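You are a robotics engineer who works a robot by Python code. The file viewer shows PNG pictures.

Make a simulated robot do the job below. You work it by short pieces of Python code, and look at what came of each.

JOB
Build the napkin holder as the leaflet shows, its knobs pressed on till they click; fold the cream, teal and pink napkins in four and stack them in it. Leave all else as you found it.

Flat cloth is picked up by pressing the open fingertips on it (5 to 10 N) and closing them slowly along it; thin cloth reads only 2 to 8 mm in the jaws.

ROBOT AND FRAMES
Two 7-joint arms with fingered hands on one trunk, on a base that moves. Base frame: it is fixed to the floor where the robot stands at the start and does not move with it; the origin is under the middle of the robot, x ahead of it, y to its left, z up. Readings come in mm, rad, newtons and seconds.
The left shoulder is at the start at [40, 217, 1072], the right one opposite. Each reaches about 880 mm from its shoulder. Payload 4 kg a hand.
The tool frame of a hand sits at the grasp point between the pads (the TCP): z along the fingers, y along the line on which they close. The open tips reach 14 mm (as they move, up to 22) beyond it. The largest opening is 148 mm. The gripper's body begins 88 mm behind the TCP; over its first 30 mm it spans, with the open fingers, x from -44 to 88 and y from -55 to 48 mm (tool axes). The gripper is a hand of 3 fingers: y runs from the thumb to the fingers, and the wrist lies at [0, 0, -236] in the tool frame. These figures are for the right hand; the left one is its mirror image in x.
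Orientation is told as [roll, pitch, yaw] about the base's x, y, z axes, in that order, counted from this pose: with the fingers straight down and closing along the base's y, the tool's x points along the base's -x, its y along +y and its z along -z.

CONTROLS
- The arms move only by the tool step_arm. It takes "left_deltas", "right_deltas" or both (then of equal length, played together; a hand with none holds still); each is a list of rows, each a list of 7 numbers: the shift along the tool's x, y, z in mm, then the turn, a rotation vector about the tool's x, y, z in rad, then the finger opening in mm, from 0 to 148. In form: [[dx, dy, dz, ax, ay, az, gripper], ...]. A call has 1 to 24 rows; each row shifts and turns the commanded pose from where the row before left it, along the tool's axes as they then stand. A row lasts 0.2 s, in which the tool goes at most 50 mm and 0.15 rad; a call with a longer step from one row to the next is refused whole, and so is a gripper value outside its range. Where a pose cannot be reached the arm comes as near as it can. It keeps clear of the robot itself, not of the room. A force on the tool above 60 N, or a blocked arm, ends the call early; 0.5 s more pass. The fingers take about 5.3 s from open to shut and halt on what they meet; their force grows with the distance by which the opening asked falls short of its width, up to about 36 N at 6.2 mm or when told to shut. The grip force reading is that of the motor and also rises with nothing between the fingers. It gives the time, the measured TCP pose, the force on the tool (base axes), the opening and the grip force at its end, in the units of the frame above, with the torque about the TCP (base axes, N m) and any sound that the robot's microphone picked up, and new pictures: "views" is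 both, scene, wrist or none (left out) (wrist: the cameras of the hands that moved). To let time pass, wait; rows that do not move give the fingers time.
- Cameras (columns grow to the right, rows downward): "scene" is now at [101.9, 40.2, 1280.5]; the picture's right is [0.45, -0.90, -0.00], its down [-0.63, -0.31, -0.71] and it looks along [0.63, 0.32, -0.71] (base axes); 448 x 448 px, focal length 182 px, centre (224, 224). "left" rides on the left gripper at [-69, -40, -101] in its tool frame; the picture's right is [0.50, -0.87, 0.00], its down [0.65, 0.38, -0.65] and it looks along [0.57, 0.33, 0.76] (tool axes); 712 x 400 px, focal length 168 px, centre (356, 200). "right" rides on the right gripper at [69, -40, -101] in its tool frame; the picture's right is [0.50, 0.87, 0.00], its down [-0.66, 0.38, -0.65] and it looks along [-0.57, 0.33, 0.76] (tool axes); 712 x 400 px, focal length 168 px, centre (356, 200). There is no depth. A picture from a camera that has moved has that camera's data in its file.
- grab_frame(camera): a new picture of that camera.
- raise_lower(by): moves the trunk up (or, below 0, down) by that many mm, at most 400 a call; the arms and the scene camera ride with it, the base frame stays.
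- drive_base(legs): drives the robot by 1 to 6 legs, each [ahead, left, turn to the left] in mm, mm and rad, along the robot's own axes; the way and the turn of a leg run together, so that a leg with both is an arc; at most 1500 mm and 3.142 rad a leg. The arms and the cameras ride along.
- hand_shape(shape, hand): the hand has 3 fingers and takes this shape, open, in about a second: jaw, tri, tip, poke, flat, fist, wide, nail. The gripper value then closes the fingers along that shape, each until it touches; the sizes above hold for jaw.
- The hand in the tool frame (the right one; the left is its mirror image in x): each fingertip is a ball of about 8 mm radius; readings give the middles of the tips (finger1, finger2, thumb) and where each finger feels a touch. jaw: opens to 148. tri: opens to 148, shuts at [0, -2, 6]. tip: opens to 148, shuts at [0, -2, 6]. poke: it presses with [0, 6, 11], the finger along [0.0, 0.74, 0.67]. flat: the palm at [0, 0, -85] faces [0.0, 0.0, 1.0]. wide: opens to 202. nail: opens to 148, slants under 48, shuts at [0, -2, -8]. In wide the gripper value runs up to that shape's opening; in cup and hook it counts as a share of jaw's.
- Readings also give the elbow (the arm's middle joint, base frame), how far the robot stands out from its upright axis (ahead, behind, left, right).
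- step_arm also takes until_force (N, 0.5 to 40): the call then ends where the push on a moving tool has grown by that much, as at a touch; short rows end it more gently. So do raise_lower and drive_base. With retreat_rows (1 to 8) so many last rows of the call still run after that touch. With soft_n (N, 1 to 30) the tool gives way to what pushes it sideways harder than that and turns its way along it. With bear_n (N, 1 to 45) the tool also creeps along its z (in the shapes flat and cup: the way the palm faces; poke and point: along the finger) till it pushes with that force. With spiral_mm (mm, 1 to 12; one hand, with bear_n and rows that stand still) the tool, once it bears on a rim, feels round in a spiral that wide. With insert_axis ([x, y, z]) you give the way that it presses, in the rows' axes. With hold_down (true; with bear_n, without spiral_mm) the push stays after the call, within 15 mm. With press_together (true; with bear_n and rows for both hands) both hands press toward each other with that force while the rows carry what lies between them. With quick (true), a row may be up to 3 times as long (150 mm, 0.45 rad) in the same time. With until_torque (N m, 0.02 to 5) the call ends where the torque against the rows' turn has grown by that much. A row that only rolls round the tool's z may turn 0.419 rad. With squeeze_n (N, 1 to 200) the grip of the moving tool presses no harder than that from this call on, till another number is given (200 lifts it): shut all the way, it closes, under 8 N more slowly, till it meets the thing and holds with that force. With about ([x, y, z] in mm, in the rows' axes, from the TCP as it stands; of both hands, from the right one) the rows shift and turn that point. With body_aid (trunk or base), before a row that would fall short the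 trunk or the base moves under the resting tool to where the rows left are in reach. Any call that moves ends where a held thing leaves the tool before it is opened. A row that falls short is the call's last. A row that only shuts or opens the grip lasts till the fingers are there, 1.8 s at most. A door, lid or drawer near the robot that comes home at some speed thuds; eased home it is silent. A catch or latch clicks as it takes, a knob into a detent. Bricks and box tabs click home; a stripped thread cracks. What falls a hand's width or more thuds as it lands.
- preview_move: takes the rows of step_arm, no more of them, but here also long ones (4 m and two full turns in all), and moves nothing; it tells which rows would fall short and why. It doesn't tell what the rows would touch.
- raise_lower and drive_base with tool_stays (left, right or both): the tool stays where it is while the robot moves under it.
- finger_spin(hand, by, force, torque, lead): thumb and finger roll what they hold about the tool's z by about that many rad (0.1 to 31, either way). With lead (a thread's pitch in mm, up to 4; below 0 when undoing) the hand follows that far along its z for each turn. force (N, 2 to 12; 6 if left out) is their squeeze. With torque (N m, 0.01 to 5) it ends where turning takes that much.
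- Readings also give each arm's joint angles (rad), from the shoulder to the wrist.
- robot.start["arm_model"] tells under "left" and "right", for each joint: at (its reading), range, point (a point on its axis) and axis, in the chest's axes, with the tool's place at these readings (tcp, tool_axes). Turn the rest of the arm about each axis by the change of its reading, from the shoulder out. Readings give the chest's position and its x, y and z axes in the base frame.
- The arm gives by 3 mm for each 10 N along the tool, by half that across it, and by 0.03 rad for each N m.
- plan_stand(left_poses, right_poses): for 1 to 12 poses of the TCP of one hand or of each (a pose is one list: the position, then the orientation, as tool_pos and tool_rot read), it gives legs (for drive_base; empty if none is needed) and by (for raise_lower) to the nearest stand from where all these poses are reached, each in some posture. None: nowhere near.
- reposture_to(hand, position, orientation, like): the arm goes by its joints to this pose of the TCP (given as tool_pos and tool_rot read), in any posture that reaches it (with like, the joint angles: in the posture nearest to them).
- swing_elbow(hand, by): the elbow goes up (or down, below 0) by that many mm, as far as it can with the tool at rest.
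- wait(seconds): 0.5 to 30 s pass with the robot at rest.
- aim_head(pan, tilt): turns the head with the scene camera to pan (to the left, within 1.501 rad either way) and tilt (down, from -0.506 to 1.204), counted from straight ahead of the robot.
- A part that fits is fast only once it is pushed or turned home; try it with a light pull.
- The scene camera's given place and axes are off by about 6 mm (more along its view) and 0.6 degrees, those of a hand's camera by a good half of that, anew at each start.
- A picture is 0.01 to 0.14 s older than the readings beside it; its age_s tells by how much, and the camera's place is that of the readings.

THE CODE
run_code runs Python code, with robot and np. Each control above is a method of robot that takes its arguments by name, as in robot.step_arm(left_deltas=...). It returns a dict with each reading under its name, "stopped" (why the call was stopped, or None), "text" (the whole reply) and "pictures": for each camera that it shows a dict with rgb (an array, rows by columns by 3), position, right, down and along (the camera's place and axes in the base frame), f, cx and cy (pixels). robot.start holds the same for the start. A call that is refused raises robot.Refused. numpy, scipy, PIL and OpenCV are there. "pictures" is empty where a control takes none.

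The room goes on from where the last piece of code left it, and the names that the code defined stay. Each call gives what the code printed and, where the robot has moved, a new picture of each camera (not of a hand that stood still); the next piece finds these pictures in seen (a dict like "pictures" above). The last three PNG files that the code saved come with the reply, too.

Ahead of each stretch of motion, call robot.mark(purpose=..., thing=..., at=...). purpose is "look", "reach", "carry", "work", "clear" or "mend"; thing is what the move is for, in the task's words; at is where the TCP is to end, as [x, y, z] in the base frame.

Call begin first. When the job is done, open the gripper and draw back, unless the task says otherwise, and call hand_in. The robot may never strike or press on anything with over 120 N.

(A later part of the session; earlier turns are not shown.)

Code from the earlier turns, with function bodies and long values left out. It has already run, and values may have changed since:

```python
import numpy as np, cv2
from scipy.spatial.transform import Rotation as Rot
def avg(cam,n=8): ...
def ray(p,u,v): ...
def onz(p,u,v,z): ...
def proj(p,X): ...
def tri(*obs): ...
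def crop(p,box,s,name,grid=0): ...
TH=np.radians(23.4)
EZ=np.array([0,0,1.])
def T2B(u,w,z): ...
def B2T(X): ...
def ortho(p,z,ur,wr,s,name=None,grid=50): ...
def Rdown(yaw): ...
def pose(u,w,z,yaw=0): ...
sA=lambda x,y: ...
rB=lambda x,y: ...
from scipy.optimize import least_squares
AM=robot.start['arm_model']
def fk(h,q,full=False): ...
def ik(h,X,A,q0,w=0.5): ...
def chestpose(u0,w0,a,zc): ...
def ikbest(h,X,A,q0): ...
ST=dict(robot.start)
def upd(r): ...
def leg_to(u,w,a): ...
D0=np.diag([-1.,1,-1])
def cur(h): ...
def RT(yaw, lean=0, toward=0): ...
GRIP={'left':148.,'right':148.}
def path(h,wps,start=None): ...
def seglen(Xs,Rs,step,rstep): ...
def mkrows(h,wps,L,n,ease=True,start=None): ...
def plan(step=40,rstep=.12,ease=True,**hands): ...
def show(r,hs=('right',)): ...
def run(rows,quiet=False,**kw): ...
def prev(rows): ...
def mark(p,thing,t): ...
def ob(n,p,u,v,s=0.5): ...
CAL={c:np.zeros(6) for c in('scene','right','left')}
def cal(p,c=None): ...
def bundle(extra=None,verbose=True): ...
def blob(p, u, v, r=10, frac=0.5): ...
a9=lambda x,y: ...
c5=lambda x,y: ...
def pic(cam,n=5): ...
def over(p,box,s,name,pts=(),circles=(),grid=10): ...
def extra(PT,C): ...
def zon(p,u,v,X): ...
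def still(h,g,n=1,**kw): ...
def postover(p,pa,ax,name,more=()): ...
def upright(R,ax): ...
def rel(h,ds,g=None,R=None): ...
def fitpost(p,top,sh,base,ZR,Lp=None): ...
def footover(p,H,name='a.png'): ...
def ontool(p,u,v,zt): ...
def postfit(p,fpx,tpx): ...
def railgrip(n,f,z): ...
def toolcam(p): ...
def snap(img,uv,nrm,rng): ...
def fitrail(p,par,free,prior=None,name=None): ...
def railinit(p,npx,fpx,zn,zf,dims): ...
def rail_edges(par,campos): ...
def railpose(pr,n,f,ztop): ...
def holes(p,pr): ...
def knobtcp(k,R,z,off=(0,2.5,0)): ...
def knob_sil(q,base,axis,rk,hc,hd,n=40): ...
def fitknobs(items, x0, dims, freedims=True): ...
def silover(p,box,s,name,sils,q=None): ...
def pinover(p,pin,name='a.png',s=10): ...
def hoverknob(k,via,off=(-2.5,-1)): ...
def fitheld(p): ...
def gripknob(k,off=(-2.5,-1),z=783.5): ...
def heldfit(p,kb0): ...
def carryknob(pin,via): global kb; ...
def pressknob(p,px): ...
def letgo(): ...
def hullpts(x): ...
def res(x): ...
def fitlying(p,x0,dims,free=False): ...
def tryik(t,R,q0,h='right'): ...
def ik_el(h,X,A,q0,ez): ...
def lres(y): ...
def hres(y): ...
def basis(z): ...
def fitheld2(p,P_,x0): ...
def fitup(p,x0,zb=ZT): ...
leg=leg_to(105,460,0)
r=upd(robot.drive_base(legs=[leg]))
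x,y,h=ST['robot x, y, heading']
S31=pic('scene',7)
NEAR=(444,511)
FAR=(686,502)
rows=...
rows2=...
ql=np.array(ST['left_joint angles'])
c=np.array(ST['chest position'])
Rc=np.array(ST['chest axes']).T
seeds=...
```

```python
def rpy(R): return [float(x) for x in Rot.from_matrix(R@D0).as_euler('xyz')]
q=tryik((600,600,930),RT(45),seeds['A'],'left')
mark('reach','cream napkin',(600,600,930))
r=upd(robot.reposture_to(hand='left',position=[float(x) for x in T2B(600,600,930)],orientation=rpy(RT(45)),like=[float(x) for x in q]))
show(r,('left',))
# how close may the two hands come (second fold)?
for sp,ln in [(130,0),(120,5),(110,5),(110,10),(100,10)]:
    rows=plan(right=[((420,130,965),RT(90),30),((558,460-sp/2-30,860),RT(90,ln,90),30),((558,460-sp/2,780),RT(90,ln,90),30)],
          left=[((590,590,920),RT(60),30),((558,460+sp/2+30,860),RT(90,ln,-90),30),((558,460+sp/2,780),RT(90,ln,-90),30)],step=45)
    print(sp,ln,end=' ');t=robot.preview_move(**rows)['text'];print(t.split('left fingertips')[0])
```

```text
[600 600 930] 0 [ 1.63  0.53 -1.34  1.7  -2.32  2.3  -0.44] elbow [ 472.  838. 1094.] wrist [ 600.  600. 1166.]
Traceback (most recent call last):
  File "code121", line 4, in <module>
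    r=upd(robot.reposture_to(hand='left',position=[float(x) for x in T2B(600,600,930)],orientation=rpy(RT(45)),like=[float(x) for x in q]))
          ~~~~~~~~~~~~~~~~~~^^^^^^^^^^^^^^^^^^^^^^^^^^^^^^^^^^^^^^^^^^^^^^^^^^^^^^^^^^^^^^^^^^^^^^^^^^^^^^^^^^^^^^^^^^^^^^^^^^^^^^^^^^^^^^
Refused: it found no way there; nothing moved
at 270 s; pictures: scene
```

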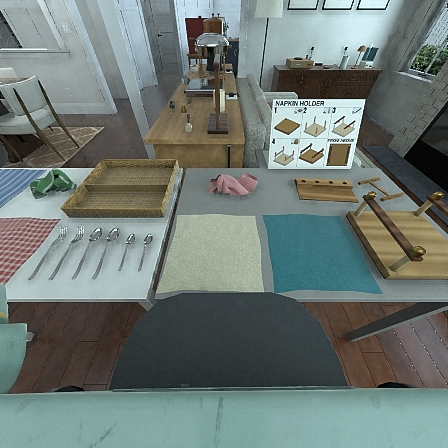

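```python
def dev(q0,q1,h='left'):
    P=np.array([B2T(Rc@fk(h,q0+(q1-q0)*a)[0]+c) for a in np.linspace(0,1,41)])
    a,b=P[0],P[-1];d=b-a
    s=np.clip((P-a)@d/(d@d),0,1);return np.linalg.norm(P-a-s[:,None]*d,axis=1).max().round(),P[:,2].min().round(),P[:,2].max().round()
import io,contextlib
for t in [(600,600,930),(600,600,1000),(650,650,1050),(680,720,1000),(600,800,1050),(680,520,950),(650,600,1100)]:
  for k,yaws in [('A',(0,45,90)),('B3',(0,45,90,135))]:
    for yaw in yaws:
        with contextlib.redirect_stdout(io.StringIO()): q=tryik(t,RT(yaw),seeds[k],'left')
        print(t,k,yaw,q,dev(ql,q))
```

```text
(600, 600, 930) A 0 [ 1.68  0.54 -1.42  1.7  -2.22  2.2  -1.17] (np.float64(688.0), np.float64(930.0), np.float64(1643.0))
(600, 600, 930) A 45 [ 1.63  0.53 -1.34  1.7  -2.32  2.3  -0.44] (np.float64(681.0), np.float64(930.0), np.float64(1639.0))
(600, 600, 930) A 90 [ 1.56  0.51 -1.24  1.7  -2.47  2.44  0.25] (np.float64(671.0), np.float64(930.0), np.float64(1634.0))
(600, 600, 930) B3 0 [ 1.47  0.48 -1.08  1.7   2.69 -2.71 -2.37] (np.float64(466.0), np.float64(930.0), np.float64(1388.0))
(600, 600, 930) B3 45 [ 1.55  0.51 -1.22  1.7   2.56 -2.47 -1.78] (np.float64(493.0), np.float64(930.0), np.float64(1425.0))
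(600, 600, 930) B3 90 [ 1.64  0.53 -1.36  1.7   2.49 -2.28 -1.13] (np.float64(520.0), np.float64(930.0), np.float64(1459.0))
(600, 600, 930) B3 135 [ 1.73  0.54 -1.49  1.7   2.46 -2.11 -0.46] (np.float64(544.0), np.float64(930.0), np.float64(1492.0))
(600, 600, 1000) A 0 [ 1.83  0.51 -1.43  1.61 -2.16  2.3  -1.27] (np.float64(682.0), np.float64(1000.0), np.float64(1664.0))
(600, 600, 1000) A 45 [ 1.79  0.51 -1.36  1.61 -2.26  2.39 -0.54] (np.float64(676.0), np.float64(1000.0), np.float64(1661.0))
(600, 600, 1000) A 90 [ 1.73  0.49 -1.27  1.61 -2.4   2.52  0.17] (np.float64(668.0), np.float64(1000.0), np.float64(1657.0))
(600, 600, 1000) B3 0 [ 1.68  0.48 -1.19  1.61  2.81 -2.66 -2.42] (np.float64(473.0), np.float64(1000.0), np.float64(1437.0))
(600, 600, 1000) B3 45 [ 1.74  0.49 -1.27  1.61  2.74 -2.51 -1.76] (np.float64(489.0), np.float64(1000.0), np.float64(1458.0))
(600, 600, 1000) B3 90 [ 1.82  0.51 -1.41  1.61  2.67 -2.33 -1.13] (np.float64(512.0), np.float64(1000.0), np.float64(1490.0))
(600, 600, 1000) B3 135 [ 1.91  0.52 -1.55  1.61  2.64 -2.17 -0.48] (np.float64(535.0), np.float64(1000.0), np.float64(1520.0))
(650, 650, 1050) A 0 [ 1.97  0.5  -1.55  1.29 -2.17  2.37 -1.62] (np.float64(691.0), np.float64(1008.0), np.float64(1699.0))
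(650, 650, 1050) A 45 [ 1.93  0.5  -1.49  1.29 -2.26  2.44 -0.88] (np.float64(686.0), np.float64(1008.0), np.float64(1697.0))
(650, 650, 1050) A 90 [ 1.89  0.49 -1.41  1.29 -2.38  2.54 -0.16] (np.float64(679.0), np.float64(1008.0), np.float64(1693.0))
(650, 650, 1050) B3 0 [ 1.86  0.49 -1.35  1.29  2.81 -2.62 -2.77] (np.float64(455.0), np.float64(1008.0), np.float64(1454.0))
(650, 650, 1050) B3 45 [ 1.86  0.49 -1.35  1.29  2.81 -2.62 -1.99] (np.float64(455.0), np.float64(1008.0), np.float64(1454.0))
(650, 650, 1050) B3 90 [ 1.91  0.49 -1.44  1.29  2.77 -2.5  -1.31] (np.float64(470.0), np.float64(1008.0), np.float64(1474.0))
(650, 650, 1050) B3 135 [ 1.98  0.5  -1.58  1.29  2.74 -2.34 -0.66] (np.float64(491.0), np.float64(1008.0), np.float64(1502.0))
(680, 720, 1000) A 0 [ 1.87  0.59 -1.57  1.22 -2.22  2.29 -1.76] (np.float64(707.0), np.float64(1000.0), np.float64(1692.0))
(680, 720, 1000) A 45 [ 1.84  0.59 -1.5   1.22 -2.31  2.35 -1.01] (np.float64(701.0), np.float64(1000.0), np.float64(1689.0))
(680, 720, 1000) A 90 [ 1.79  0.59 -1.41  1.22 -2.43  2.44 -0.29] (np.float64(693.0), np.float64(1000.0), np.float64(1685.0))
(680, 720, 1000) B3 0 [ 1.66  0.55 -1.14  1.22  2.73 -2.81 -2.81] (np.float64(417.0), np.float64(1000.0), np.float64(1381.0))
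(680, 720, 1000) B3 45 [ 1.69  0.56 -1.19  1.22  2.68 -2.73 -2.1 ] (np.float64(426.0), np.float64(1000.0), np.float64(1393.0))
(680, 720, 1000) B3 90 [ 1.75  0.58 -1.33  1.22  2.61 -2.53 -1.47] (np.float64(451.0), np.float64(1000.0), np.float64(1424.0))
(680, 720, 1000) B3 135 [ 1.83  0.59 -1.47  1.22  2.59 -2.38 -0.81] (np.float64(474.0), np.float64(1000.0), np.float64(1454.0))
(600, 800, 1050) A 0 [ 2.06  0.86 -1.65  1.47 -2.2   2.43 -1.85] (np.float64(697.0), np.float64(1008.0), np.float64(1687.0))
(600, 800, 1050) A 45 [ 2.02  0.86 -1.58  1.47 -2.28  2.5  -1.11] (np.float64(691.0), np.float64(1008.0), np.float64(1684.0))
(600, 800, 1050) A 90 [ 1.97  0.86 -1.49  1.47 -2.39  2.59 -0.39] (np.float64(684.0), np.float64(1008.0), np.float64(1682.0))
(600, 800, 1050) B3 0 [ 1.94  0.87 -1.44  1.52  2.81 -2.58 -2.95] (np.float64(462.0), np.float64(1008.0), np.float64(1477.0))
(600, 800, 1050) B3 45 [ 2.04  0.86 -1.61  1.47  2.81 -2.46 -2.32] (np.float64(480.0), np.float64(1008.0), np.float64(1502.0))
(600, 800, 1050) B3 90 [ 2.04  0.86 -1.61  1.47  2.81 -2.47 -1.53] (np.float64(480.0), np.float64(1008.0), np.float64(1502.0))
(600, 800, 1050) B3 135 [ 2.05  0.86 -1.63  1.47  2.81 -2.45 -0.76] (np.float64(483.0), np.float64(1008.0), np.float64(1505.0))
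(680, 520, 950) A 0 [ 1.74  0.22 -1.47  1.16 -2.24  2.19 -1.37] (np.float64(707.0), np.float64(950.0), np.float64(1683.0))
(680, 520, 950) A 45 [ 1.7   0.21 -1.4   1.16 -2.34  2.26 -0.63] (np.float64(702.0), np.float64(950.0), np.float64(1678.0))
(680, 520, 950) A 90 [ 1.66  0.2  -1.31  1.16 -2.48  2.36  0.09] (np.float64(695.0), np.float64(950.0), np.float64(1673.0))
(680, 520, 950) B3 0 [ 1.52  0.14 -1.01  1.16  2.54 -2.81 -2.53] (np.float64(435.0), np.float64(950.0), np.float64(1343.0))
(680, 520, 950) B3 45 [ 1.58  0.17 -1.15  1.16  2.45 -2.58 -1.92] (np.float64(461.0), np.float64(950.0), np.float64(1377.0))
(680, 520, 950) B3 90 [ 1.65  0.2  -1.3   1.16  2.43 -2.38 -1.28] (np.float64(488.0), np.float64(950.0), np.float64(1413.0))
(680, 520, 950) B3 135 [ 1.72  0.21 -1.44  1.17  2.44 -2.22 -0.6 ] (np.float64(511.0), np.float64(950.0), np.float64(1446.0))
(650, 600, 1100) A 0 [ 2.06  0.34 -1.59  1.12 -2.14  2.44 -1.68] (np.float64(679.0), np.float64(1008.0), np.float64(1720.0))
(650, 600, 1100) A 45 [ 2.04  0.34 -1.53  1.12 -2.23  2.51 -0.93] (np.float64(675.0), np.float64(1008.0), np.float64(1718.0))
(650, 600, 1100) A 90 [ 2.    0.34 -1.46  1.12 -2.35  2.6  -0.2 ] (np.float64(671.0), np.float64(1008.0), np.float64(1715.0))
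(650, 600, 1100) B3 0 [ 2.06  0.37 -1.57  1.18  2.81 -2.38 -2.95] (np.float64(477.0), np.float64(1008.0), np.float64(1512.0))
(650, 600, 1100) B3 45 [ 2.08  0.37 -1.61  1.18  2.81 -2.34 -2.2 ] (np.float64(482.0), np.float64(1008.0), np.float64(1519.0))
(650, 600, 1100) B3 90 [ 2.08  0.37 -1.61  1.18  2.81 -2.34 -1.42] (np.float64(482.0), np.float64(1008.0), np.float64(1519.0))
(650, 600, 1100) B3 135 [ 2.08  0.37 -1.61  1.18  2.81 -2.34 -0.63] (np.float64(482.0), np.float64(1008.0), np.float64(1519.0))
at 270 s; pictures: none, as the robot has not moved
```

```python
def swivel_ik(h,X,A,phi,q0,wsw=0.3):
    lo,hi=np.array(AM[h]['range']).T
    def f(q):
        x,a,P=fk(h,q,True);S,E,W=P[1],P[3],P[5]
        d=(W-S)/np.linalg.norm(W-S);up=EZ-d*d[2];up/=np.linalg.norm(up);side=np.cross(up,d)*(1 if h=='left' else -1)
        e=E-S;ang=np.arctan2(e@side,e@up)
        return np.r_[x-X,200*Rot.from_matrix(a@A.T).as_rotvec(),wsw*200*(ang-phi),0.05*(q-q0)]
    r=least_squares(f,np.clip(q0,lo+.031,hi-.031),bounds=(lo+.03,hi-.03));return r.x,np.linalg.norm(r.fun[:6]),r.fun[6]/(wsw*200)
def swv(h,q):
    x,a,P=fk(h,q,True);S,E,W=P[1],P[3],P[5]
    d=(W-S)/np.linalg.norm(W-S);up=EZ-d*d[2];up/=np.linalg.norm(up);side=np.cross(up,d)*(1 if h=='left' else -1)
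    e=E-S;return np.arctan2(e@side,e@up)
print(np.degrees(swv('left',ql)))
t0=B2T(cur('left')[0])
for t1,y1 in [((286,1044,1005),0),((450,900,950),0),((520,850,930),60),((600,760,930),90)]:
    print('via',t1,y1)
    q=ql.copy();ph0=swv('left',q)
    for a in np.linspace(0,1,8)[1:]:
        t=t0+(np.array(t1)-t0)*a
        q,e,es=swivel_ik('left',Rc.T@(T2B(*t)-c),Rc.T@RT(y1*a),ph0+(np.radians(-30)-ph0)*a,q)
    for ph in range(-30,91,15):
        q,e,es=swivel_ik('left',Rc.T@(T2B(*t1)-c),Rc.T@RT(y1),np.radians(ph),q)
        print('  ',ph,q,round(e),round(np.degrees(es)))
```

```text
-92.99580483981865
via (286, 1044, 1005) 0
   -30 [ 2.63  0.25  1.7   1.9  -2.24 -1.19  0.14] 0 0
   -15 [ 2.81  0.29  1.84  1.9  -2.55 -1.06  0.36] 0 0
   0 [ 2.94  0.33  1.93  1.89 -2.77 -1.03  0.55] 1 -5
   15 [ 2.94  0.34  1.94  1.88 -2.78 -1.04  0.58] 4 -19
   30 [ 2.94  0.35  1.96  1.87 -2.8  -1.05  0.61] 7 -34
   45 [ 2.94  0.36  1.97  1.86 -2.82 -1.06  0.63] 10 -48
   60 [ 2.94  0.37  1.98  1.85 -2.83 -1.07  0.66] 13 -63
   75 [ 2.94  0.37  1.99  1.83 -2.83 -1.09  0.67] 15 -77
   90 [ 2.94  0.38  2.    1.82 -2.83 -1.11  0.69] 17 -92
via (450, 900, 950) 0
   -30 [ 2.51 -0.03  2.23  2.03 -2.18 -0.99  0.53] 0 0
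   -15 [ 2.65  0.1   2.41  2.03 -2.54 -0.84  0.78] 0 0
   0 [ 2.75  0.22  2.52  2.03 -2.83 -0.78  1.04] 1 -3
   15 [ 2.76  0.24  2.53  2.02 -2.83 -0.79  1.04] 6 -17
   30 [ 2.77  0.26  2.53  2.02 -2.83 -0.8   1.04] 10 -31
   45 [ 2.78  0.28  2.53  2.02 -2.83 -0.81  1.04] 15 -44
   60 [ 2.8   0.3   2.53  2.01 -2.83 -0.82  1.04] 19 -58
   75 [ 2.81  0.32  2.53  2.   -2.83 -0.83  1.04] 24 -72
   90 [ 2.82  0.34  2.53  2.   -2.83 -0.84  1.04] 28 -85
via (520, 850, 930) 60
   -30 [ 2.44 -0.1   2.41  1.91 -2.17 -0.99  1.81] 0 0
   -15 [ 2.52  0.01  2.54  1.91 -2.4  -0.89  1.95] 1 -5
   0 [ 2.53  0.02  2.54  1.91 -2.41 -0.88  1.94] 5 -19
   15 [ 2.54  0.04  2.54  1.92 -2.41 -0.88  1.93] 9 -33
   30 [ 2.55  0.06  2.54  1.92 -2.41 -0.88  1.92] 14 -47
   45 [ 2.56  0.08  2.54  1.93 -2.42 -0.87  1.91] 18 -60
   60 [ 2.58  0.1   2.54  1.93 -2.42 -0.86  1.9 ] 23 -74
   75 [ 2.59  0.12  2.54  1.94 -2.43 -0.85  1.88] 28 -88
   90 [ 2.61  0.15  2.54  1.95 -2.44 -0.84  1.87] 33 -101
via (600, 760, 930) 90
   -30 [ 2.36 -0.25  2.54  1.7  -2.11 -1.14  2.67] 1 -4
   -15 [ 2.36 -0.24  2.54  1.69 -2.11 -1.15  2.67] 3 -18
   0 [ 2.36 -0.22  2.54  1.69 -2.1  -1.15  2.66] 6 -33
   15 [ 2.36 -0.21  2.54  1.69 -2.1  -1.16  2.66] 9 -48
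   30 [ 2.36 -0.2   2.54  1.69 -2.1  -1.16  2.65] 11 -62
   45 [ 2.36 -0.19  2.54  1.68 -2.1  -1.17  2.65] 14 -77
   60 [ 2.37 -0.18  2.54  1.68 -2.1  -1.17  2.64] 17 -91
   75 [ 2.37 -0.17  2.54  1.68 -2.09 -1.17  2.63] 20 -106
   90 [ 2.37 -0.16  2.54  1.68 -2.09 -1.17  2.63] 22 -120
at 270 s; pictures: none, as the robot has not moved
```

```python
from scipy.optimize import minimize
lo,hi=np.array(AM['left']['range']).T
def pathP(q0,q1,n=9):
    out=[fk('left',q0+(q1-q0)*a,True) for a in np.linspace(0,1,n)]
    return np.array([B2T(Rc@o[0]+c) for o in out]),np.array([B2T(Rc@o[2][3]+c) for o in out])
def ldev(P,a=None,b=None):
    a=P[0] if a is None else a;b=P[-1] if b is None else b
    d=b-a;s=np.clip((P-a)@d/(d@d),0,1);return np.linalg.norm(P-a-s[:,None]*d,axis=1).max()
qe=tryik((600,600,930),RT(90),seeds['B3'],'left')
def cost(qm):
    P1,E1=pathP(ql,qm);P2,E2=pathP(qm,qe)
    P=np.r_[P1,P2];E=np.r_[E1,E2]
    L=np.linalg.norm(np.diff(P,axis=0),axis=1).sum()
    return L+5*max(0,ldev(P1)-130)+5*max(0,ldev(P2)-130)+10*max(0,900-E[:,2].min())+10*max(0,925-P[:,2].min())+20*max(0,min(P1[0,2],P1[-1,2])-30-P1[:,2].min())+60*np.abs(qm-(ql+qe)/2).sum()
best=None
for q1_,q4_ in [(1.0,1.3),(1.35,.8),(1.1,1.8)]:
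    s=(ql+qe)/2;s[0]=q1_;s[3]=q4_
    o=minimize(cost,s,method='Powell',bounds=list(zip(lo+.15,hi-.15)),options=dict(maxfev=900,xtol=1e-2,ftol=1e-3))
    P1,E1=pathP(ql,o.x);P2,E2=pathP(o.x,qe)
    print(round(o.fun),o.x,ldev(P1).round(),ldev(P2).round(),P1[-1].round(),E1[-1].round())
    if best is None or o.fun<best.fun: best=o
qm=best.x;P1,E1=pathP(ql,qm);P2,E2=pathP(qm,qe);print(np.c_[np.r_[P1,P2],np.r_[E1,E2]].round())
```

```text
[600 600 930] 0 [ 1.64  0.53 -1.36  1.7   2.49 -2.28 -1.13] elbow [ 471.  838. 1097.] wrist [ 600.  600. 1166.]
1568 [ 1.62  0.33 -0.12  1.4   0.69 -2.71 -0.56] 151.0 162.0 [ 689.  945. 1272.] [ 488.  791. 1115.]
1618 [ 1.99  0.3  -0.12  0.84  0.69 -2.7  -0.56] 142.0 162.0 [ 673.  955. 1333.] [ 450.  781. 1238.]
1302 [ 0.89  0.6  -0.06  2.36  0.69 -2.71 -0.56] 150.0 141.0 [ 560.  966. 1134.] [396. 883. 900.]
[[ 282. 1042. 1008.  457.  837. 1170.]
 [ 279. 1074. 1030.  462.  844. 1135.]
 [ 283. 1100. 1065.  464.  851. 1100.]
 [ 300. 1115. 1107.  463.  857. 1065.]
 [ 333. 1116. 1148.  457.  863. 1029.]
 [ 381. 1100. 1179.  448.  868.  995.]
 [ 441. 1068. 1192.  434.  873.  962.]
 [ 505. 1022. 1178.  417.  878.  930.]
 [ 560.  966. 1134.  396.  883.  900.]
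 [ 560.  966. 1134.  396.  883.  900.]
 [ 635.  894. 1130.  414.  876.  922.]
 [ 684.  817. 1110.  430.  870.  945.]
 [ 709.  744. 1079.  443.  864.  969.]
 [ 712.  684. 1040.  453.  858.  993.]
 [ 697.  641. 1000.  462.  852. 1019.]
 [ 669.  616.  965.  467.  847. 1045.]
 [ 635.  604.  941.  470.  842. 1071.]
 [ 600.  600.  930.  471.  838. 1097.]]
at 270 s; pictures: none, as the robot has not moved
```

```python
tests=[((686,502,776),RT(0)),((676,430,960),RT(0)),((676,600,790),RT(0,20,-90)),((444,511,776),RT(180)),((454,545,960),RT(180)),((454,350,790),RT(180,20,90)),
       ((558,615,776),RT(90)),((630,600,960),RT(90)),((450,600,790),RT(90,20,0)),((450,600,960),RT(90)),((680,600,790),RT(90,20,180)),((558,515,776),RT(90,8,-90)),((630,515,980),RT(90,8,-90))]
for t,R in tests:
    s=''
    for k in ('A','B3'):
        ms=[]
        q=seeds[k].copy()
        for ph in (40,55,70,85,100):
            q,e,es=swivel_ik('left',Rc.T@(T2B(*t)-c),Rc.T@R,np.radians(ph),q)
            ms.append(round(float(min((q-lo).min(),(hi-q).min())),2) if e<1 and abs(es)<.03 else -1)
        s+=f' {k} {ms}'
    print(t,s)
```

```text
(686, 502, 776)  A [0.15, 0.39, 0.55, 0.58, 0.46] B3 [-1, -1, -1, -1, -1]
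(676, 430, 960)  A [0.28, 0.34, 0.37, 0.38, 0.37] B3 [-1, -1, -1, -1, 0.14]
(676, 600, 790)  A [0.03, 0.3, 0.58, 0.89, 0.85] B3 [-1, -1, -1, -1, -1]
(444, 511, 776)  A [-1, -1, -1, 0.11, 0.29] B3 [0.19, 0.29, 0.29, 0.29, 0.29]
(454, 545, 960)  A [0.3, 0.34, 0.33, 0.34, 0.34] B3 [0.27, 0.34, 0.34, 0.29, 0.13]
(454, 350, 790)  A [-1, -1, 0.08, 0.11, 0.1] B3 [-1, -1, 0.08, 0.11, 0.12]
(558, 615, 776)  A [0.04, 0.28, 0.56, 0.59, 0.4] B3 [0.04, 0.28, 0.56, 0.59, 0.59]
(630, 600, 960)  A [0.13, 0.38, 0.66, 0.81, 0.49] B3 [0.09, 0.23, 0.32, 0.35, 0.31]
(450, 600, 790)  A [-1, -1, -1, -1, -1] B3 [-1, -1, -1, -1, -1]
(450, 600, 960)  A [0.16, 0.27, 0.27, 0.27, 0.27] B3 [0.16, 0.27, 0.27, 0.27, 0.11]
(680, 600, 790)  A [0.12, 0.38, 0.56, 0.58, 0.39] B3 [-1, -1, 0.15, 0.3, 0.43]
(558, 515, 776)  A [0.12, 0.34, 0.59, 0.66, 0.53] B3 [0.12, 0.34, 0.59, 0.66, 0.66]
(630, 515, 980)  A [0.21, 0.46, 0.71, 0.76, 0.67] B3 [-1, 0.15, 0.27, 0.34, 0.36]
at 270 s; pictures: none, as the robot has not moved
```

```python
qe=tryik((590,610,930),RT(115),seeds['B3'],'left')
qm=qm.copy();qm[6]=(ql[6]+qe[6])/2
P1,E1=pathP(ql,qm);P2,E2=pathP(qm,qe);print(ldev(P1),ldev(P2),P2[:,2].min(),E1[:,2].min())
Xm,Am=fk('left',qm);Xm=Rc@Xm+c;Am=Rc@Am
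U_,_,V_=np.linalg.svd(Am);Am=U_@V_
mark('reach','cream napkin',(590,610,930))
r=upd(robot.reposture_to(hand='left',position=[float(x) for x in Xm],orientation=rpy(Am),like=[float(x) for x in qm]))
show(r,('left',))
r=upd(robot.reposture_to(hand='left',position=[float(x) for x in T2B(590,610,930)],orientation=rpy(RT(115)),like=[float(x) for x in qe]))
show(r,('left',))
for sp,ln in [(130,0),(120,5),(110,5),(110,10),(100,10)]:
    rows=plan(right=[((420,130,965),RT(90),30),((558,460-sp/2-30,860),RT(90,ln,90),30),((558,460-sp/2,780),RT(90,ln,90),30)],
          left=[((590,590,920),RT(100),30),((558,460+sp/2+30,860),RT(90,ln,-90),30),((558,460+sp/2,780),RT(90,ln,-90),30)],step=45)
    print(sp,ln,end=' ');t=robot.preview_move(**rows)['text'];print(t.split('left fingertips')[0])
```

```text
[590 610 930] 0 [ 1.69  0.58 -1.44  1.75  2.48 -2.18 -0.75] elbow [ 462.  852. 1112.] wrist [ 590.  610. 1166.]
149.89326086982086 148.32226510921117 929.9654114139465 900.0000571272485
left T [ 559.93  966.08 1134.  ] rpy [-68.87  75.11 165.92] F [ 0.25 -1.2   0.5 ] M [-0.12, 0.01, 0.26] gap 147.8 gf 0.1 q [-0.483, 2.1, 0.579, 2.368, 1.567, -2.505, 1.11]
t 279.1 stopped None []
left T [589.64 610.21 929.5 ] rpy [  0.     0.   115.03] F [ 0.28 -1.1   0.2 ] M [0.14, 0.12, -0.01] gap 147.8 gf 0.0 q [1.723, 0.586, -1.463, 1.775, 2.477, -2.145, -0.754]
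t 284.6 stopped None []
130 0 every row is in reach

120 5 every row is in reach

110 5 every row is in reach

110 10 every row is in reach

100 10 every row is in reach
at 285 s; pictures: scene, left
```

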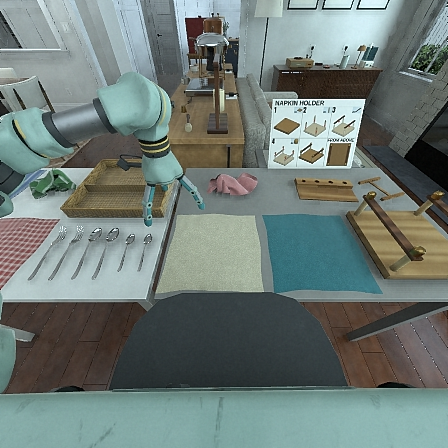

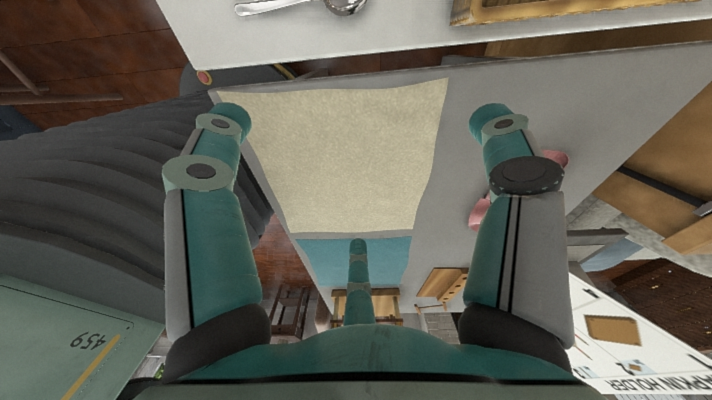

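```python
NEAR=(444,497);FAR=(686,488)
def pv(rows):
    import io,contextlib
    with contextlib.redirect_stdout(io.StringIO()): t=prev(rows)
    print(t.split('left fingertips')[0].split('right fingertips')[0].strip())
rows=plan(right=[((520,90,970),RT(140),44),((690,440,860),RT(178),40),((FAR[0],FAR[1],792),RT(180),40)],
          left=[((500,590,900),RT(150),90),((446,510,850),RT(178),44),((NEAR[0],NEAR[1],792),RT(180),40)],step=40)
pv(rows);print(len(rows['left_deltas']))
for ln in (20,10,0):
  rows2=plan(right=[((520,90,970),RT(140),44),((FAR[0],FAR[1],776),RT(180),40),((FAR[0]-10,545,960),RT(180),40),((FAR[0]-10,370,790),RT(180,ln,90),40)],
          left=[((500,590,900),RT(150),90),((NEAR[0],NEAR[1],776),RT(180),40),((NEAR[0]+10,545,960),RT(180),40),((NEAR[0]+10,370,790),RT(180,ln,90),40)],step=45)
  print(ln);pv(rows2)
```

```text
right hand would fall short: row 15, 16, 17, 18, 19, 20, 21, 22, 23 (row 15: joint 1, 2 at its end (1 is at the shoulder); short by 17.0 mm and 0.017 rad; another posture of the arm reaches the last pose; with body_aid the robot looks for a place from which the rows are in reach)
23
20
right hand would fall short: row 10, 11, 12, 13, 14, 15, 16, 17, 18, 19, 20, 21 (row 10: joint 1, 2 at its end (1 is at the shoulder); short by 51.0 mm and 0.052 rad; another posture of the arm reaches the last pose; with body_aid the robot looks for a place from which the rows are in reach)
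10
right hand would fall short: row 10, 11, 12, 13, 14, 15, 16, 17, 18, 19, 20, 21 (row 10: joint 1, 2 at its end (1 is at the shoulder); short by 51.0 mm and 0.052 rad; another posture of the arm reaches the last pose; with body_aid the robot looks for a place from which the rows are in reach)
0
right hand would fall short: row 10, 11, 12, 13, 14, 15, 16, 17, 18, 19, 20, 21 (row 10: joint 1, 2 at its end (1 is at the shoulder); short by 51.0 mm and 0.052 rad; another posture of the arm reaches the last pose; with body_aid the robot looks for a place from which the rows are in reach)
at 285 s; pictures: scene
```

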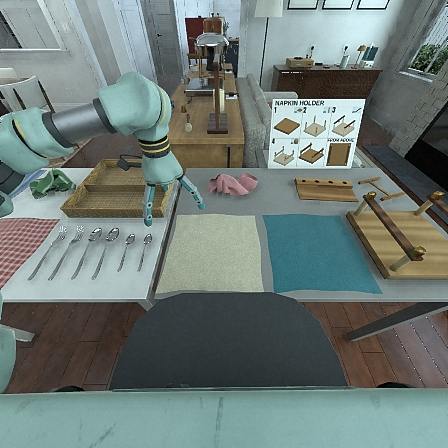

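```python
for via in [((420,130,965),RT(140)),((420,130,965),RT(110)),((450,100,950),RT(120)),((400,150,940),RT(130)),((480,120,1000),RT(130))]:
    rows=plan(right=[(via[0],via[1],44),((670,430,860),RT(175),40),((FAR[0],FAR[1],792),RT(180),40)],
          left=[((500,590,900),RT(150),90),((446,510,850),RT(178),44),((NEAR[0],NEAR[1],792),RT(180),40)],step=40)
    print(via[0]);pv(rows)
q=np.array(ST['right_joint angles']);print(np.degrees(swv('right',q)),B2T(np.array(ST['right_elbow'])))
for t,y in [((FAR[0],FAR[1],776),180),((676,545,960),180),((676,370,790),180)]:
    tryik(t,RT(y),np.array([1.5,.3,-1.2,1.5,-2.3,2.3,-.6]))
```

```text
(420, 130, 965)
every row is in reach
(420, 130, 965)
every row is in reach
(450, 100, 950)
every row is in reach
(400, 150, 940)
every row is in reach
(480, 120, 1000)
right hand would fall short: row 15, 16, 17, 18, 19, 20, 21, 22 (row 15: joint 1, 2 at its end (1 is at the shoulder); short by 23.0 mm and 0.035 rad; another posture of the arm reaches the last pose; with body_aid the robot looks for a place from which the rows are in reach)
106.31292421671354 [  92.3  -114.04 1107.  ]
[686 488 776] 0 [ 1.41 -0.   -1.44  0.98 -2.41  1.94 -1.23] elbow [ 505.  275. 1012.] wrist [ 686.  488. 1012.]
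[676 545 960] 0 [ 1.76 -0.2  -1.44  0.7  -2.31  2.22 -1.44] elbow [ 488.  346. 1137.] wrist [ 676.  545. 1196.]
[676 370 790] 0 [ 1.42  0.32 -1.44  1.32 -2.38  1.98 -1.24] elbow [ 497.  156. 1016.] wrist [ 676.  370. 1026.]
at 285 s; pictures: scene
```

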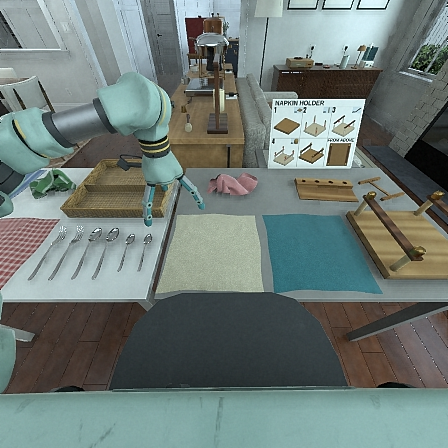

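```python
mark('reach','cream napkin',(FAR[0],FAR[1],776))
rows=plan(right=[((420,130,965),RT(135),44),((670,430,860),RT(175),40),((FAR[0],FAR[1],788),RT(180),40)],
          left=[((510,590,900),RT(145),80),((448,510,850),RT(176),42),((NEAR[0],NEAR[1],788),RT(180),40)],step=36)
pv(rows)
r=run(rows)
for ln in (20,10):
  rows2=plan(right=[((FAR[0]-10,540,955),RT(180),40),((FAR[0]-10,370,790),RT(180,ln,90),40)],
          left=[((NEAR[0]+10,540,955),RT(180),40),((NEAR[0]+10,370,790),RT(180,ln,90),40)],step=45)
  print(ln);pv(rows2)
```

```text
every row is in reach
right T [685.84 488.06 787.6 ] rpy [   0.11    0.   -179.87] F [ 0.24 -0.21 -0.1 ] M [0.03, 0.04, 0.01] gap 39.4 gf 0.0 q [1.429, 0.023, -1.428, 1.045, -2.417, 1.977, -1.213]
left T [444.38 496.88 789.1 ] rpy [   0.     -0.11 -179.87] F [ 0.21 -0.53  1.9 ] M [0.05, 0.09, 0.0] gap 39.7 gf 0.0 q [1.681, 0.298, -1.838, 2.218, 1.977, -1.578, 0.808]
t 290.6 stopped None ["left joints allow a turn about the tool's z of: [4.363, -2.443]", "right joints allow a turn about the tool's z of: [4.363, -1.92]"]
20
every row is in reach
10
every row is in reach
at 291 s; pictures: scene, right, left
```

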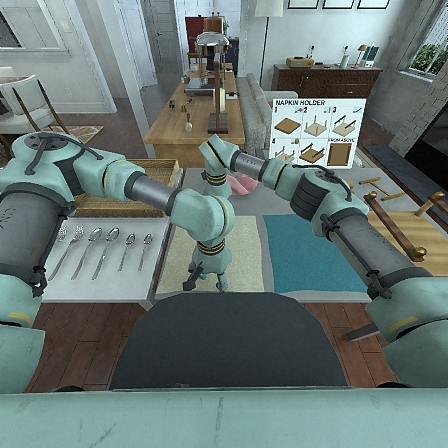

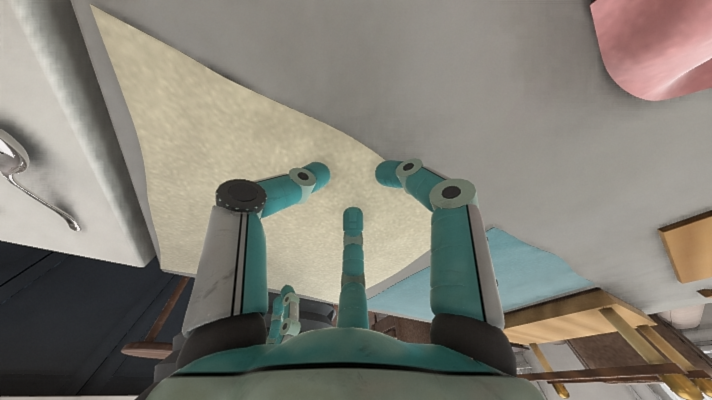

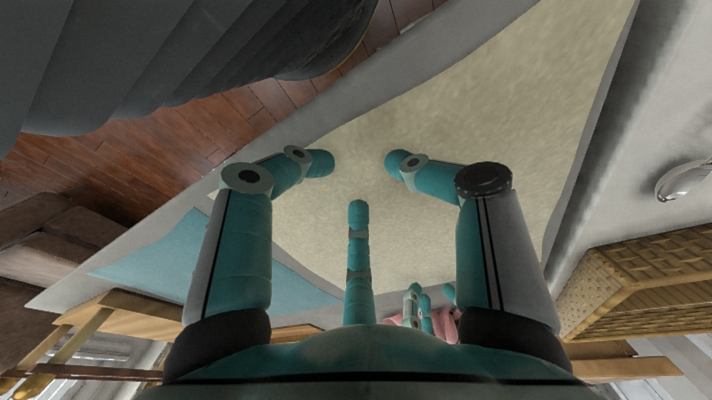

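```python
def both(dl,dr,gs):
    Rl=cur('left')[1];Rr=cur('right')[1]
    return {'left_deltas':[[float(x) for x in Rl.T@T2B(*dl)]+[0,0,0,float(g)] for g in gs],'right_deltas':[[float(x) for x in Rr.T@T2B(*dr)]+[0,0,0,float(g)] for g in gs]}
mark('work','cream napkin',(FAR[0],FAR[1],775))
r=run(both((0,0,-3),(0,0,-3),[40]*3),quiet=True)
r=run(both((0,0,0),(0,0,0),[40]*3),bear_n=7)
r=run(both((0.8,0,0),(-0.8,0,0),[36,32,28,24,20,16,12,8,4,0])|{},bear_n=7,squeeze_n=20)
r=run(both((0,0,0),(0,0,0),[0]*2),views='wrist')
print(ST['left_fingertips'],ST['right_fingertips'])
```

```text
left T [443.99 496.72 776.7 ] rpy [   0.     -0.11 -179.99] F [-0.44 -1.01  2.2 ] M [0.18, 0.0, 0.0] gap 39.7 gf 0.1 q [1.649, 0.3, -1.836, 2.211, 1.955, -1.592, 0.813]
right T [685.46 488.44 775.  ] rpy [   0.23    0.11 -179.87] F [-0.51 -0.43  7.7 ] M [-0.07, -0.04, 0.01] gap 40.3 gf 0.0 q [1.415, 0.017, -1.433, 1.035, -2.421, 1.962, -1.211]
t 292.7 stopped None ['left_mean force: [0.34, -0.75, 2.15]', 'right_mean force: [-0.04, -0.56, 4.33]', "left joints allow a turn about the tool's z of: [4.363, -2.443]", "right joints allow a turn about the tool's z of: [4.363, -1.92]"]
left T [445.83 496.69 774.9 ] rpy [   0.      0.   -179.87] F [-0.04 -0.85  6.7 ] M [0.08, -0.01, 0.0] gap 31.0 gf 0.0 q [1.644, 0.302, -1.838, 2.206, 1.95, -1.59, 0.806]
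right T [685.24 489.19 775.7 ] rpy [  -0.17    0.29 -179.87] F [ 0.28 -0.12  5.  ] M [0.04, 0.03, 0.0] gap 34.6 gf 0.0 q [1.414, 0.023, -1.429, 1.047, -2.419, 1.955, -1.201]
t 294.8 stopped stopped in row 2 (left hand): the held thing left the tool; the commanded pose is now the measured one ["left joints allow a turn about the tool's z of: [4.363, -2.443]", "right joints allow a turn about the tool's z of: [4.363, -1.92]", 'stopped in row 2 (left hand): the held thing left the tool; the commanded pose is now the measured one']
left T [446.33 496.58 775.2 ] rpy [   0.11    0.   -179.87] F [-0.31 -1.72  7.2 ] M [0.19, -0.04, 0.01] gap 1.3 gf 20.0 q [1.646, 0.302, -1.836, 2.206, 1.95, -1.59, 0.806]
right T [685.13 488.69 774.6 ] rpy [  -0.11    0.29 -179.87] F [-0.35 -0.06  2.6 ] M [0.08, 0.04, 0.01] gap 17.9 gf 19.8 q [1.414, 0.023, -1.431, 1.049, -2.419, 1.955, -1.201]
t 297.3 stopped None ['left_mean force: [0.39, -0.65, 9.08]', 'right_mean force: [-0.12, -0.15, 2.0]', "left joints allow a turn about the tool's z of: [4.363, -2.443]", "right joints allow a turn about the tool's z of: [4.363, -1.92]"]
[[-5.2, 4.5, 4.0], [5.3, 3.5, 3.2], [-0.4, -5.0, 5.1]] [[6.2, 2.9, 0.6], [-8.2, 4.1, 2.1], [0.4, -9.9, 1.7]]
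at 297 s; pictures: scene, right, left
```

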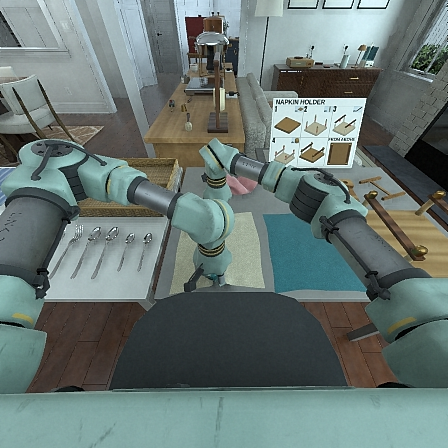

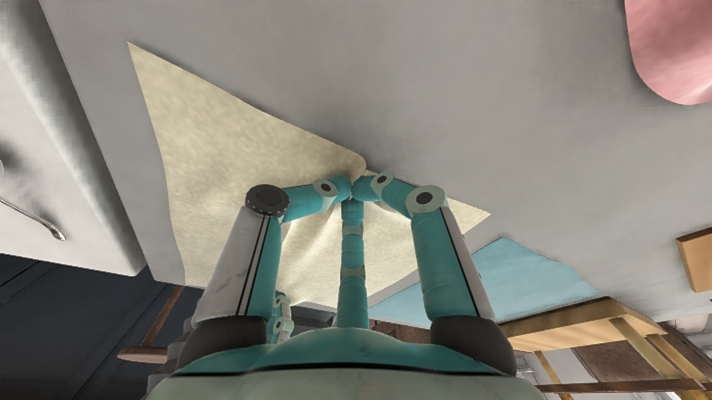

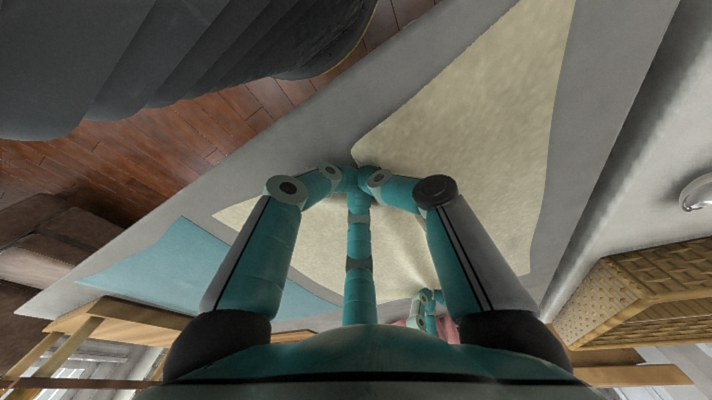

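```python
GRIP.update(left=0,right=0)
mark('work','cream napkin',(FAR[0],530,950))
r=run(both((0.5,0,8),(-0.5,0,8),[0]*6))
print(ST['left_fingertips'],ST['right_fingertips'])
L1=pic('left',3);R1=pic('right',3)
crop(L1,(206,80,506,300),3,'a.png',0);crop(R1,(206,80,506,300),3,'b.png',0)
```

```text
left T [447.32 496.37 794.8 ] rpy [   0.     -0.11 -179.87] F [ 0.51 -1.09  1.  ] M [0.11, 0.13, 0.0] gap 1.6 gf 17.9 q [1.696, 0.304, -1.819, 2.211, 2.009, -1.588, 0.798]
right T [683.46 488.11 795.3 ] rpy [  -0.11    0.17 -179.87] F [-0.05  0.13 -1.  ] M [-0.02, 0.0, -0.01] gap 17.6 gf 19.8 q [1.452, 0.033, -1.435, 1.075, -2.4, 1.986, -1.199]
t 298.3 stopped stopped in row 3 (left hand): the held thing left the tool; the commanded pose is now the measured one ["left joints allow a turn about the tool's z of: [4.363, -2.793]", "right joints allow a turn about the tool's z of: [4.363, -1.92]", 'stopped in row 3 (left hand): the held thing left the tool; the commanded pose is now the measured one']
[[-5.2, 4.5, 4.0], [5.3, 3.5, 3.2], [-0.4, -5.0, 5.1]] [[6.2, 2.9, 0.6], [-8.2, 4.1, 2.1], [0.4, -9.9, 1.7]]
at 298 s; pictures: scene, right, left, a.png, b.png
```

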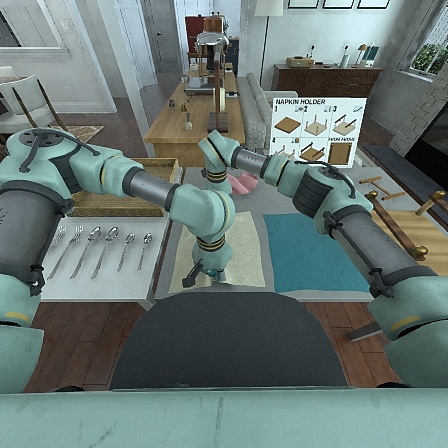

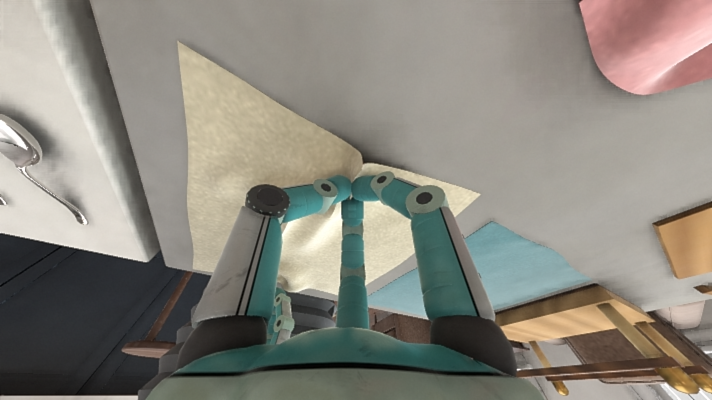

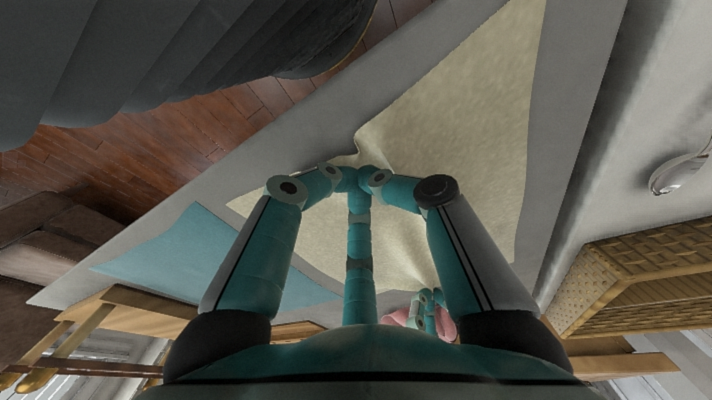

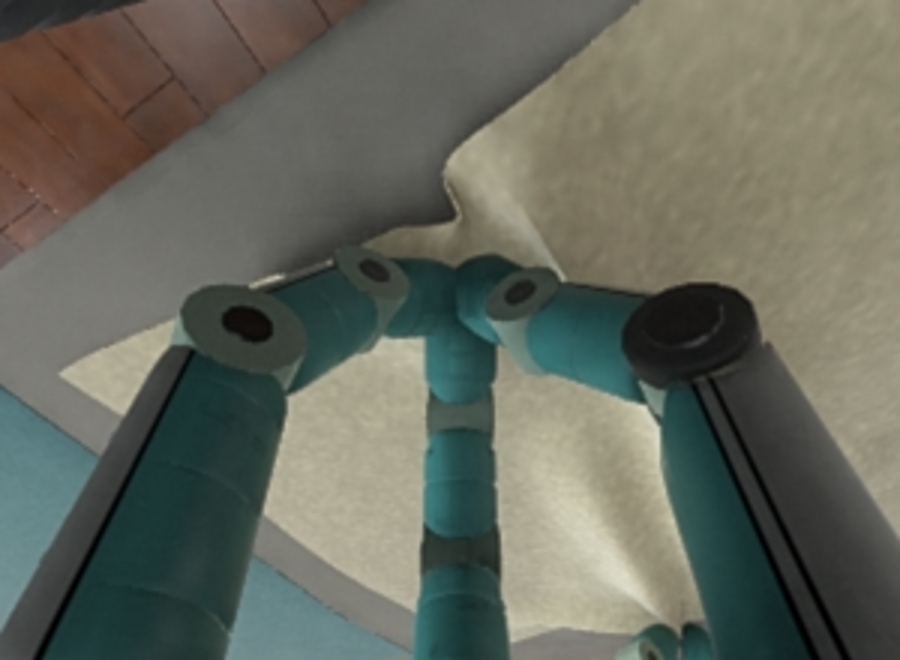

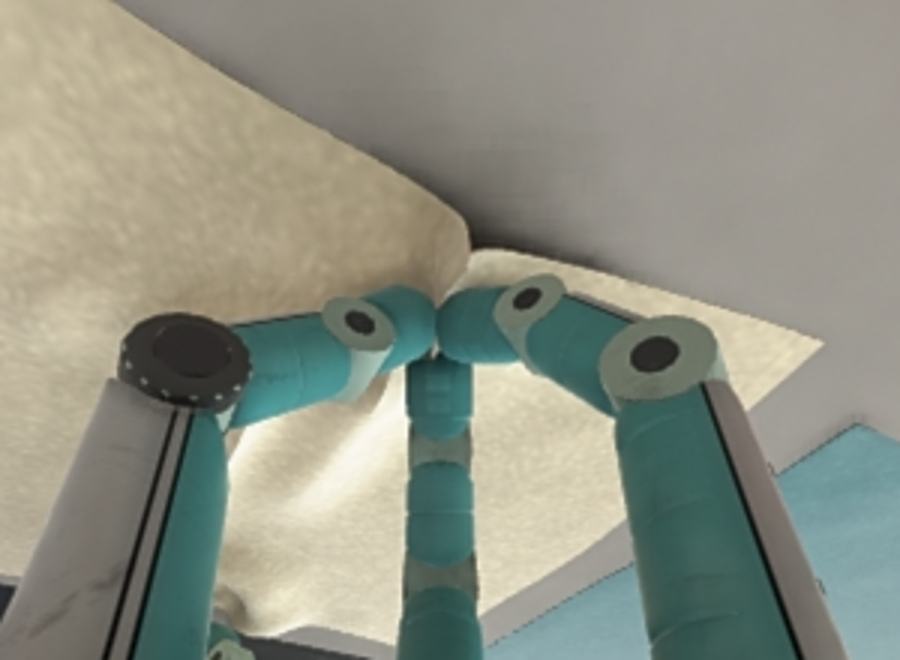

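```python
CAL.setdefault('left',np.zeros(6))
ortho(cal(L1),762,(370,760),(300,690),2,'a.png',50)
ortho(cal(R1),762,(370,760),(300,690),2,'b.png',50)
S=pic('scene',5);ortho(cal(S),762,(370,760),(300,690),2,'c.png',50)
print(r['text'])
```

```text
clock: 298.3
left_tool_pos: [213.4, 633.2, 794.8]
left_tool_rot: [0.0, -0.002, -2.731]
left_contact_force: [0.9, -0.8, 1.0]
left_moment: [0.11, 0.13, 0.0]
left_finger_gap: 1.6
left_finger_force: 17.9
left_shape: jaw
left_fingertips: [[-5.2, 4.5, 4.0], [5.3, 3.5, 3.2], [-0.4, -5.0, 5.1]]
left_joint angles: [1.696, 0.304, -1.819, 2.211, 2.009, -1.588, 0.798]
left_elbow: [156.0, 897.0, 1100.0]
right_tool_pos: [433.4, 719.4, 795.3]
right_tool_rot: [-0.002, 0.003, -2.731]
right_contact_force: [-0.1, 0.1, -1.0]
right_moment: [-0.02, 0.0, -0.01]
right_finger_gap: 17.6
right_finger_force: 19.8
right_shape: jaw
right_fingertips: [[6.2, 2.9, 0.6], [-8.2, 4.1, 2.1], [0.4, -9.9, 1.7]]
right_joint angles: [1.452, 0.033, -1.435, 1.075, -2.4, 1.986, -1.199]
right_elbow: [362.0, 445.0, 1023.0]
left joints allow a turn about the tool's z of: [4.363, -2.793]
right joints allow a turn about the tool's z of: [4.363, -1.92]
trunk travel left (down, up): [-232.0, 274.0]
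robot x, y, heading: [-87.0, 465.2, 0.411]
stands out: [670.0, 280.0, 370.0, 280.0]
chest position: [-82.9, 468.9, 1061.6]
chest axes: [[0.9173, 0.3983, -0.0049], [-0.3983, 0.9173, -0.0003], [0.0044, 0.0023, 1.0]]
head pan, tilt: [0.0, 0.848]
stopped in row 3 (left hand): the held thing left the tool; the commanded pose is now the measured one
at 298 s; pictures: a.png, b.png, c.png
```

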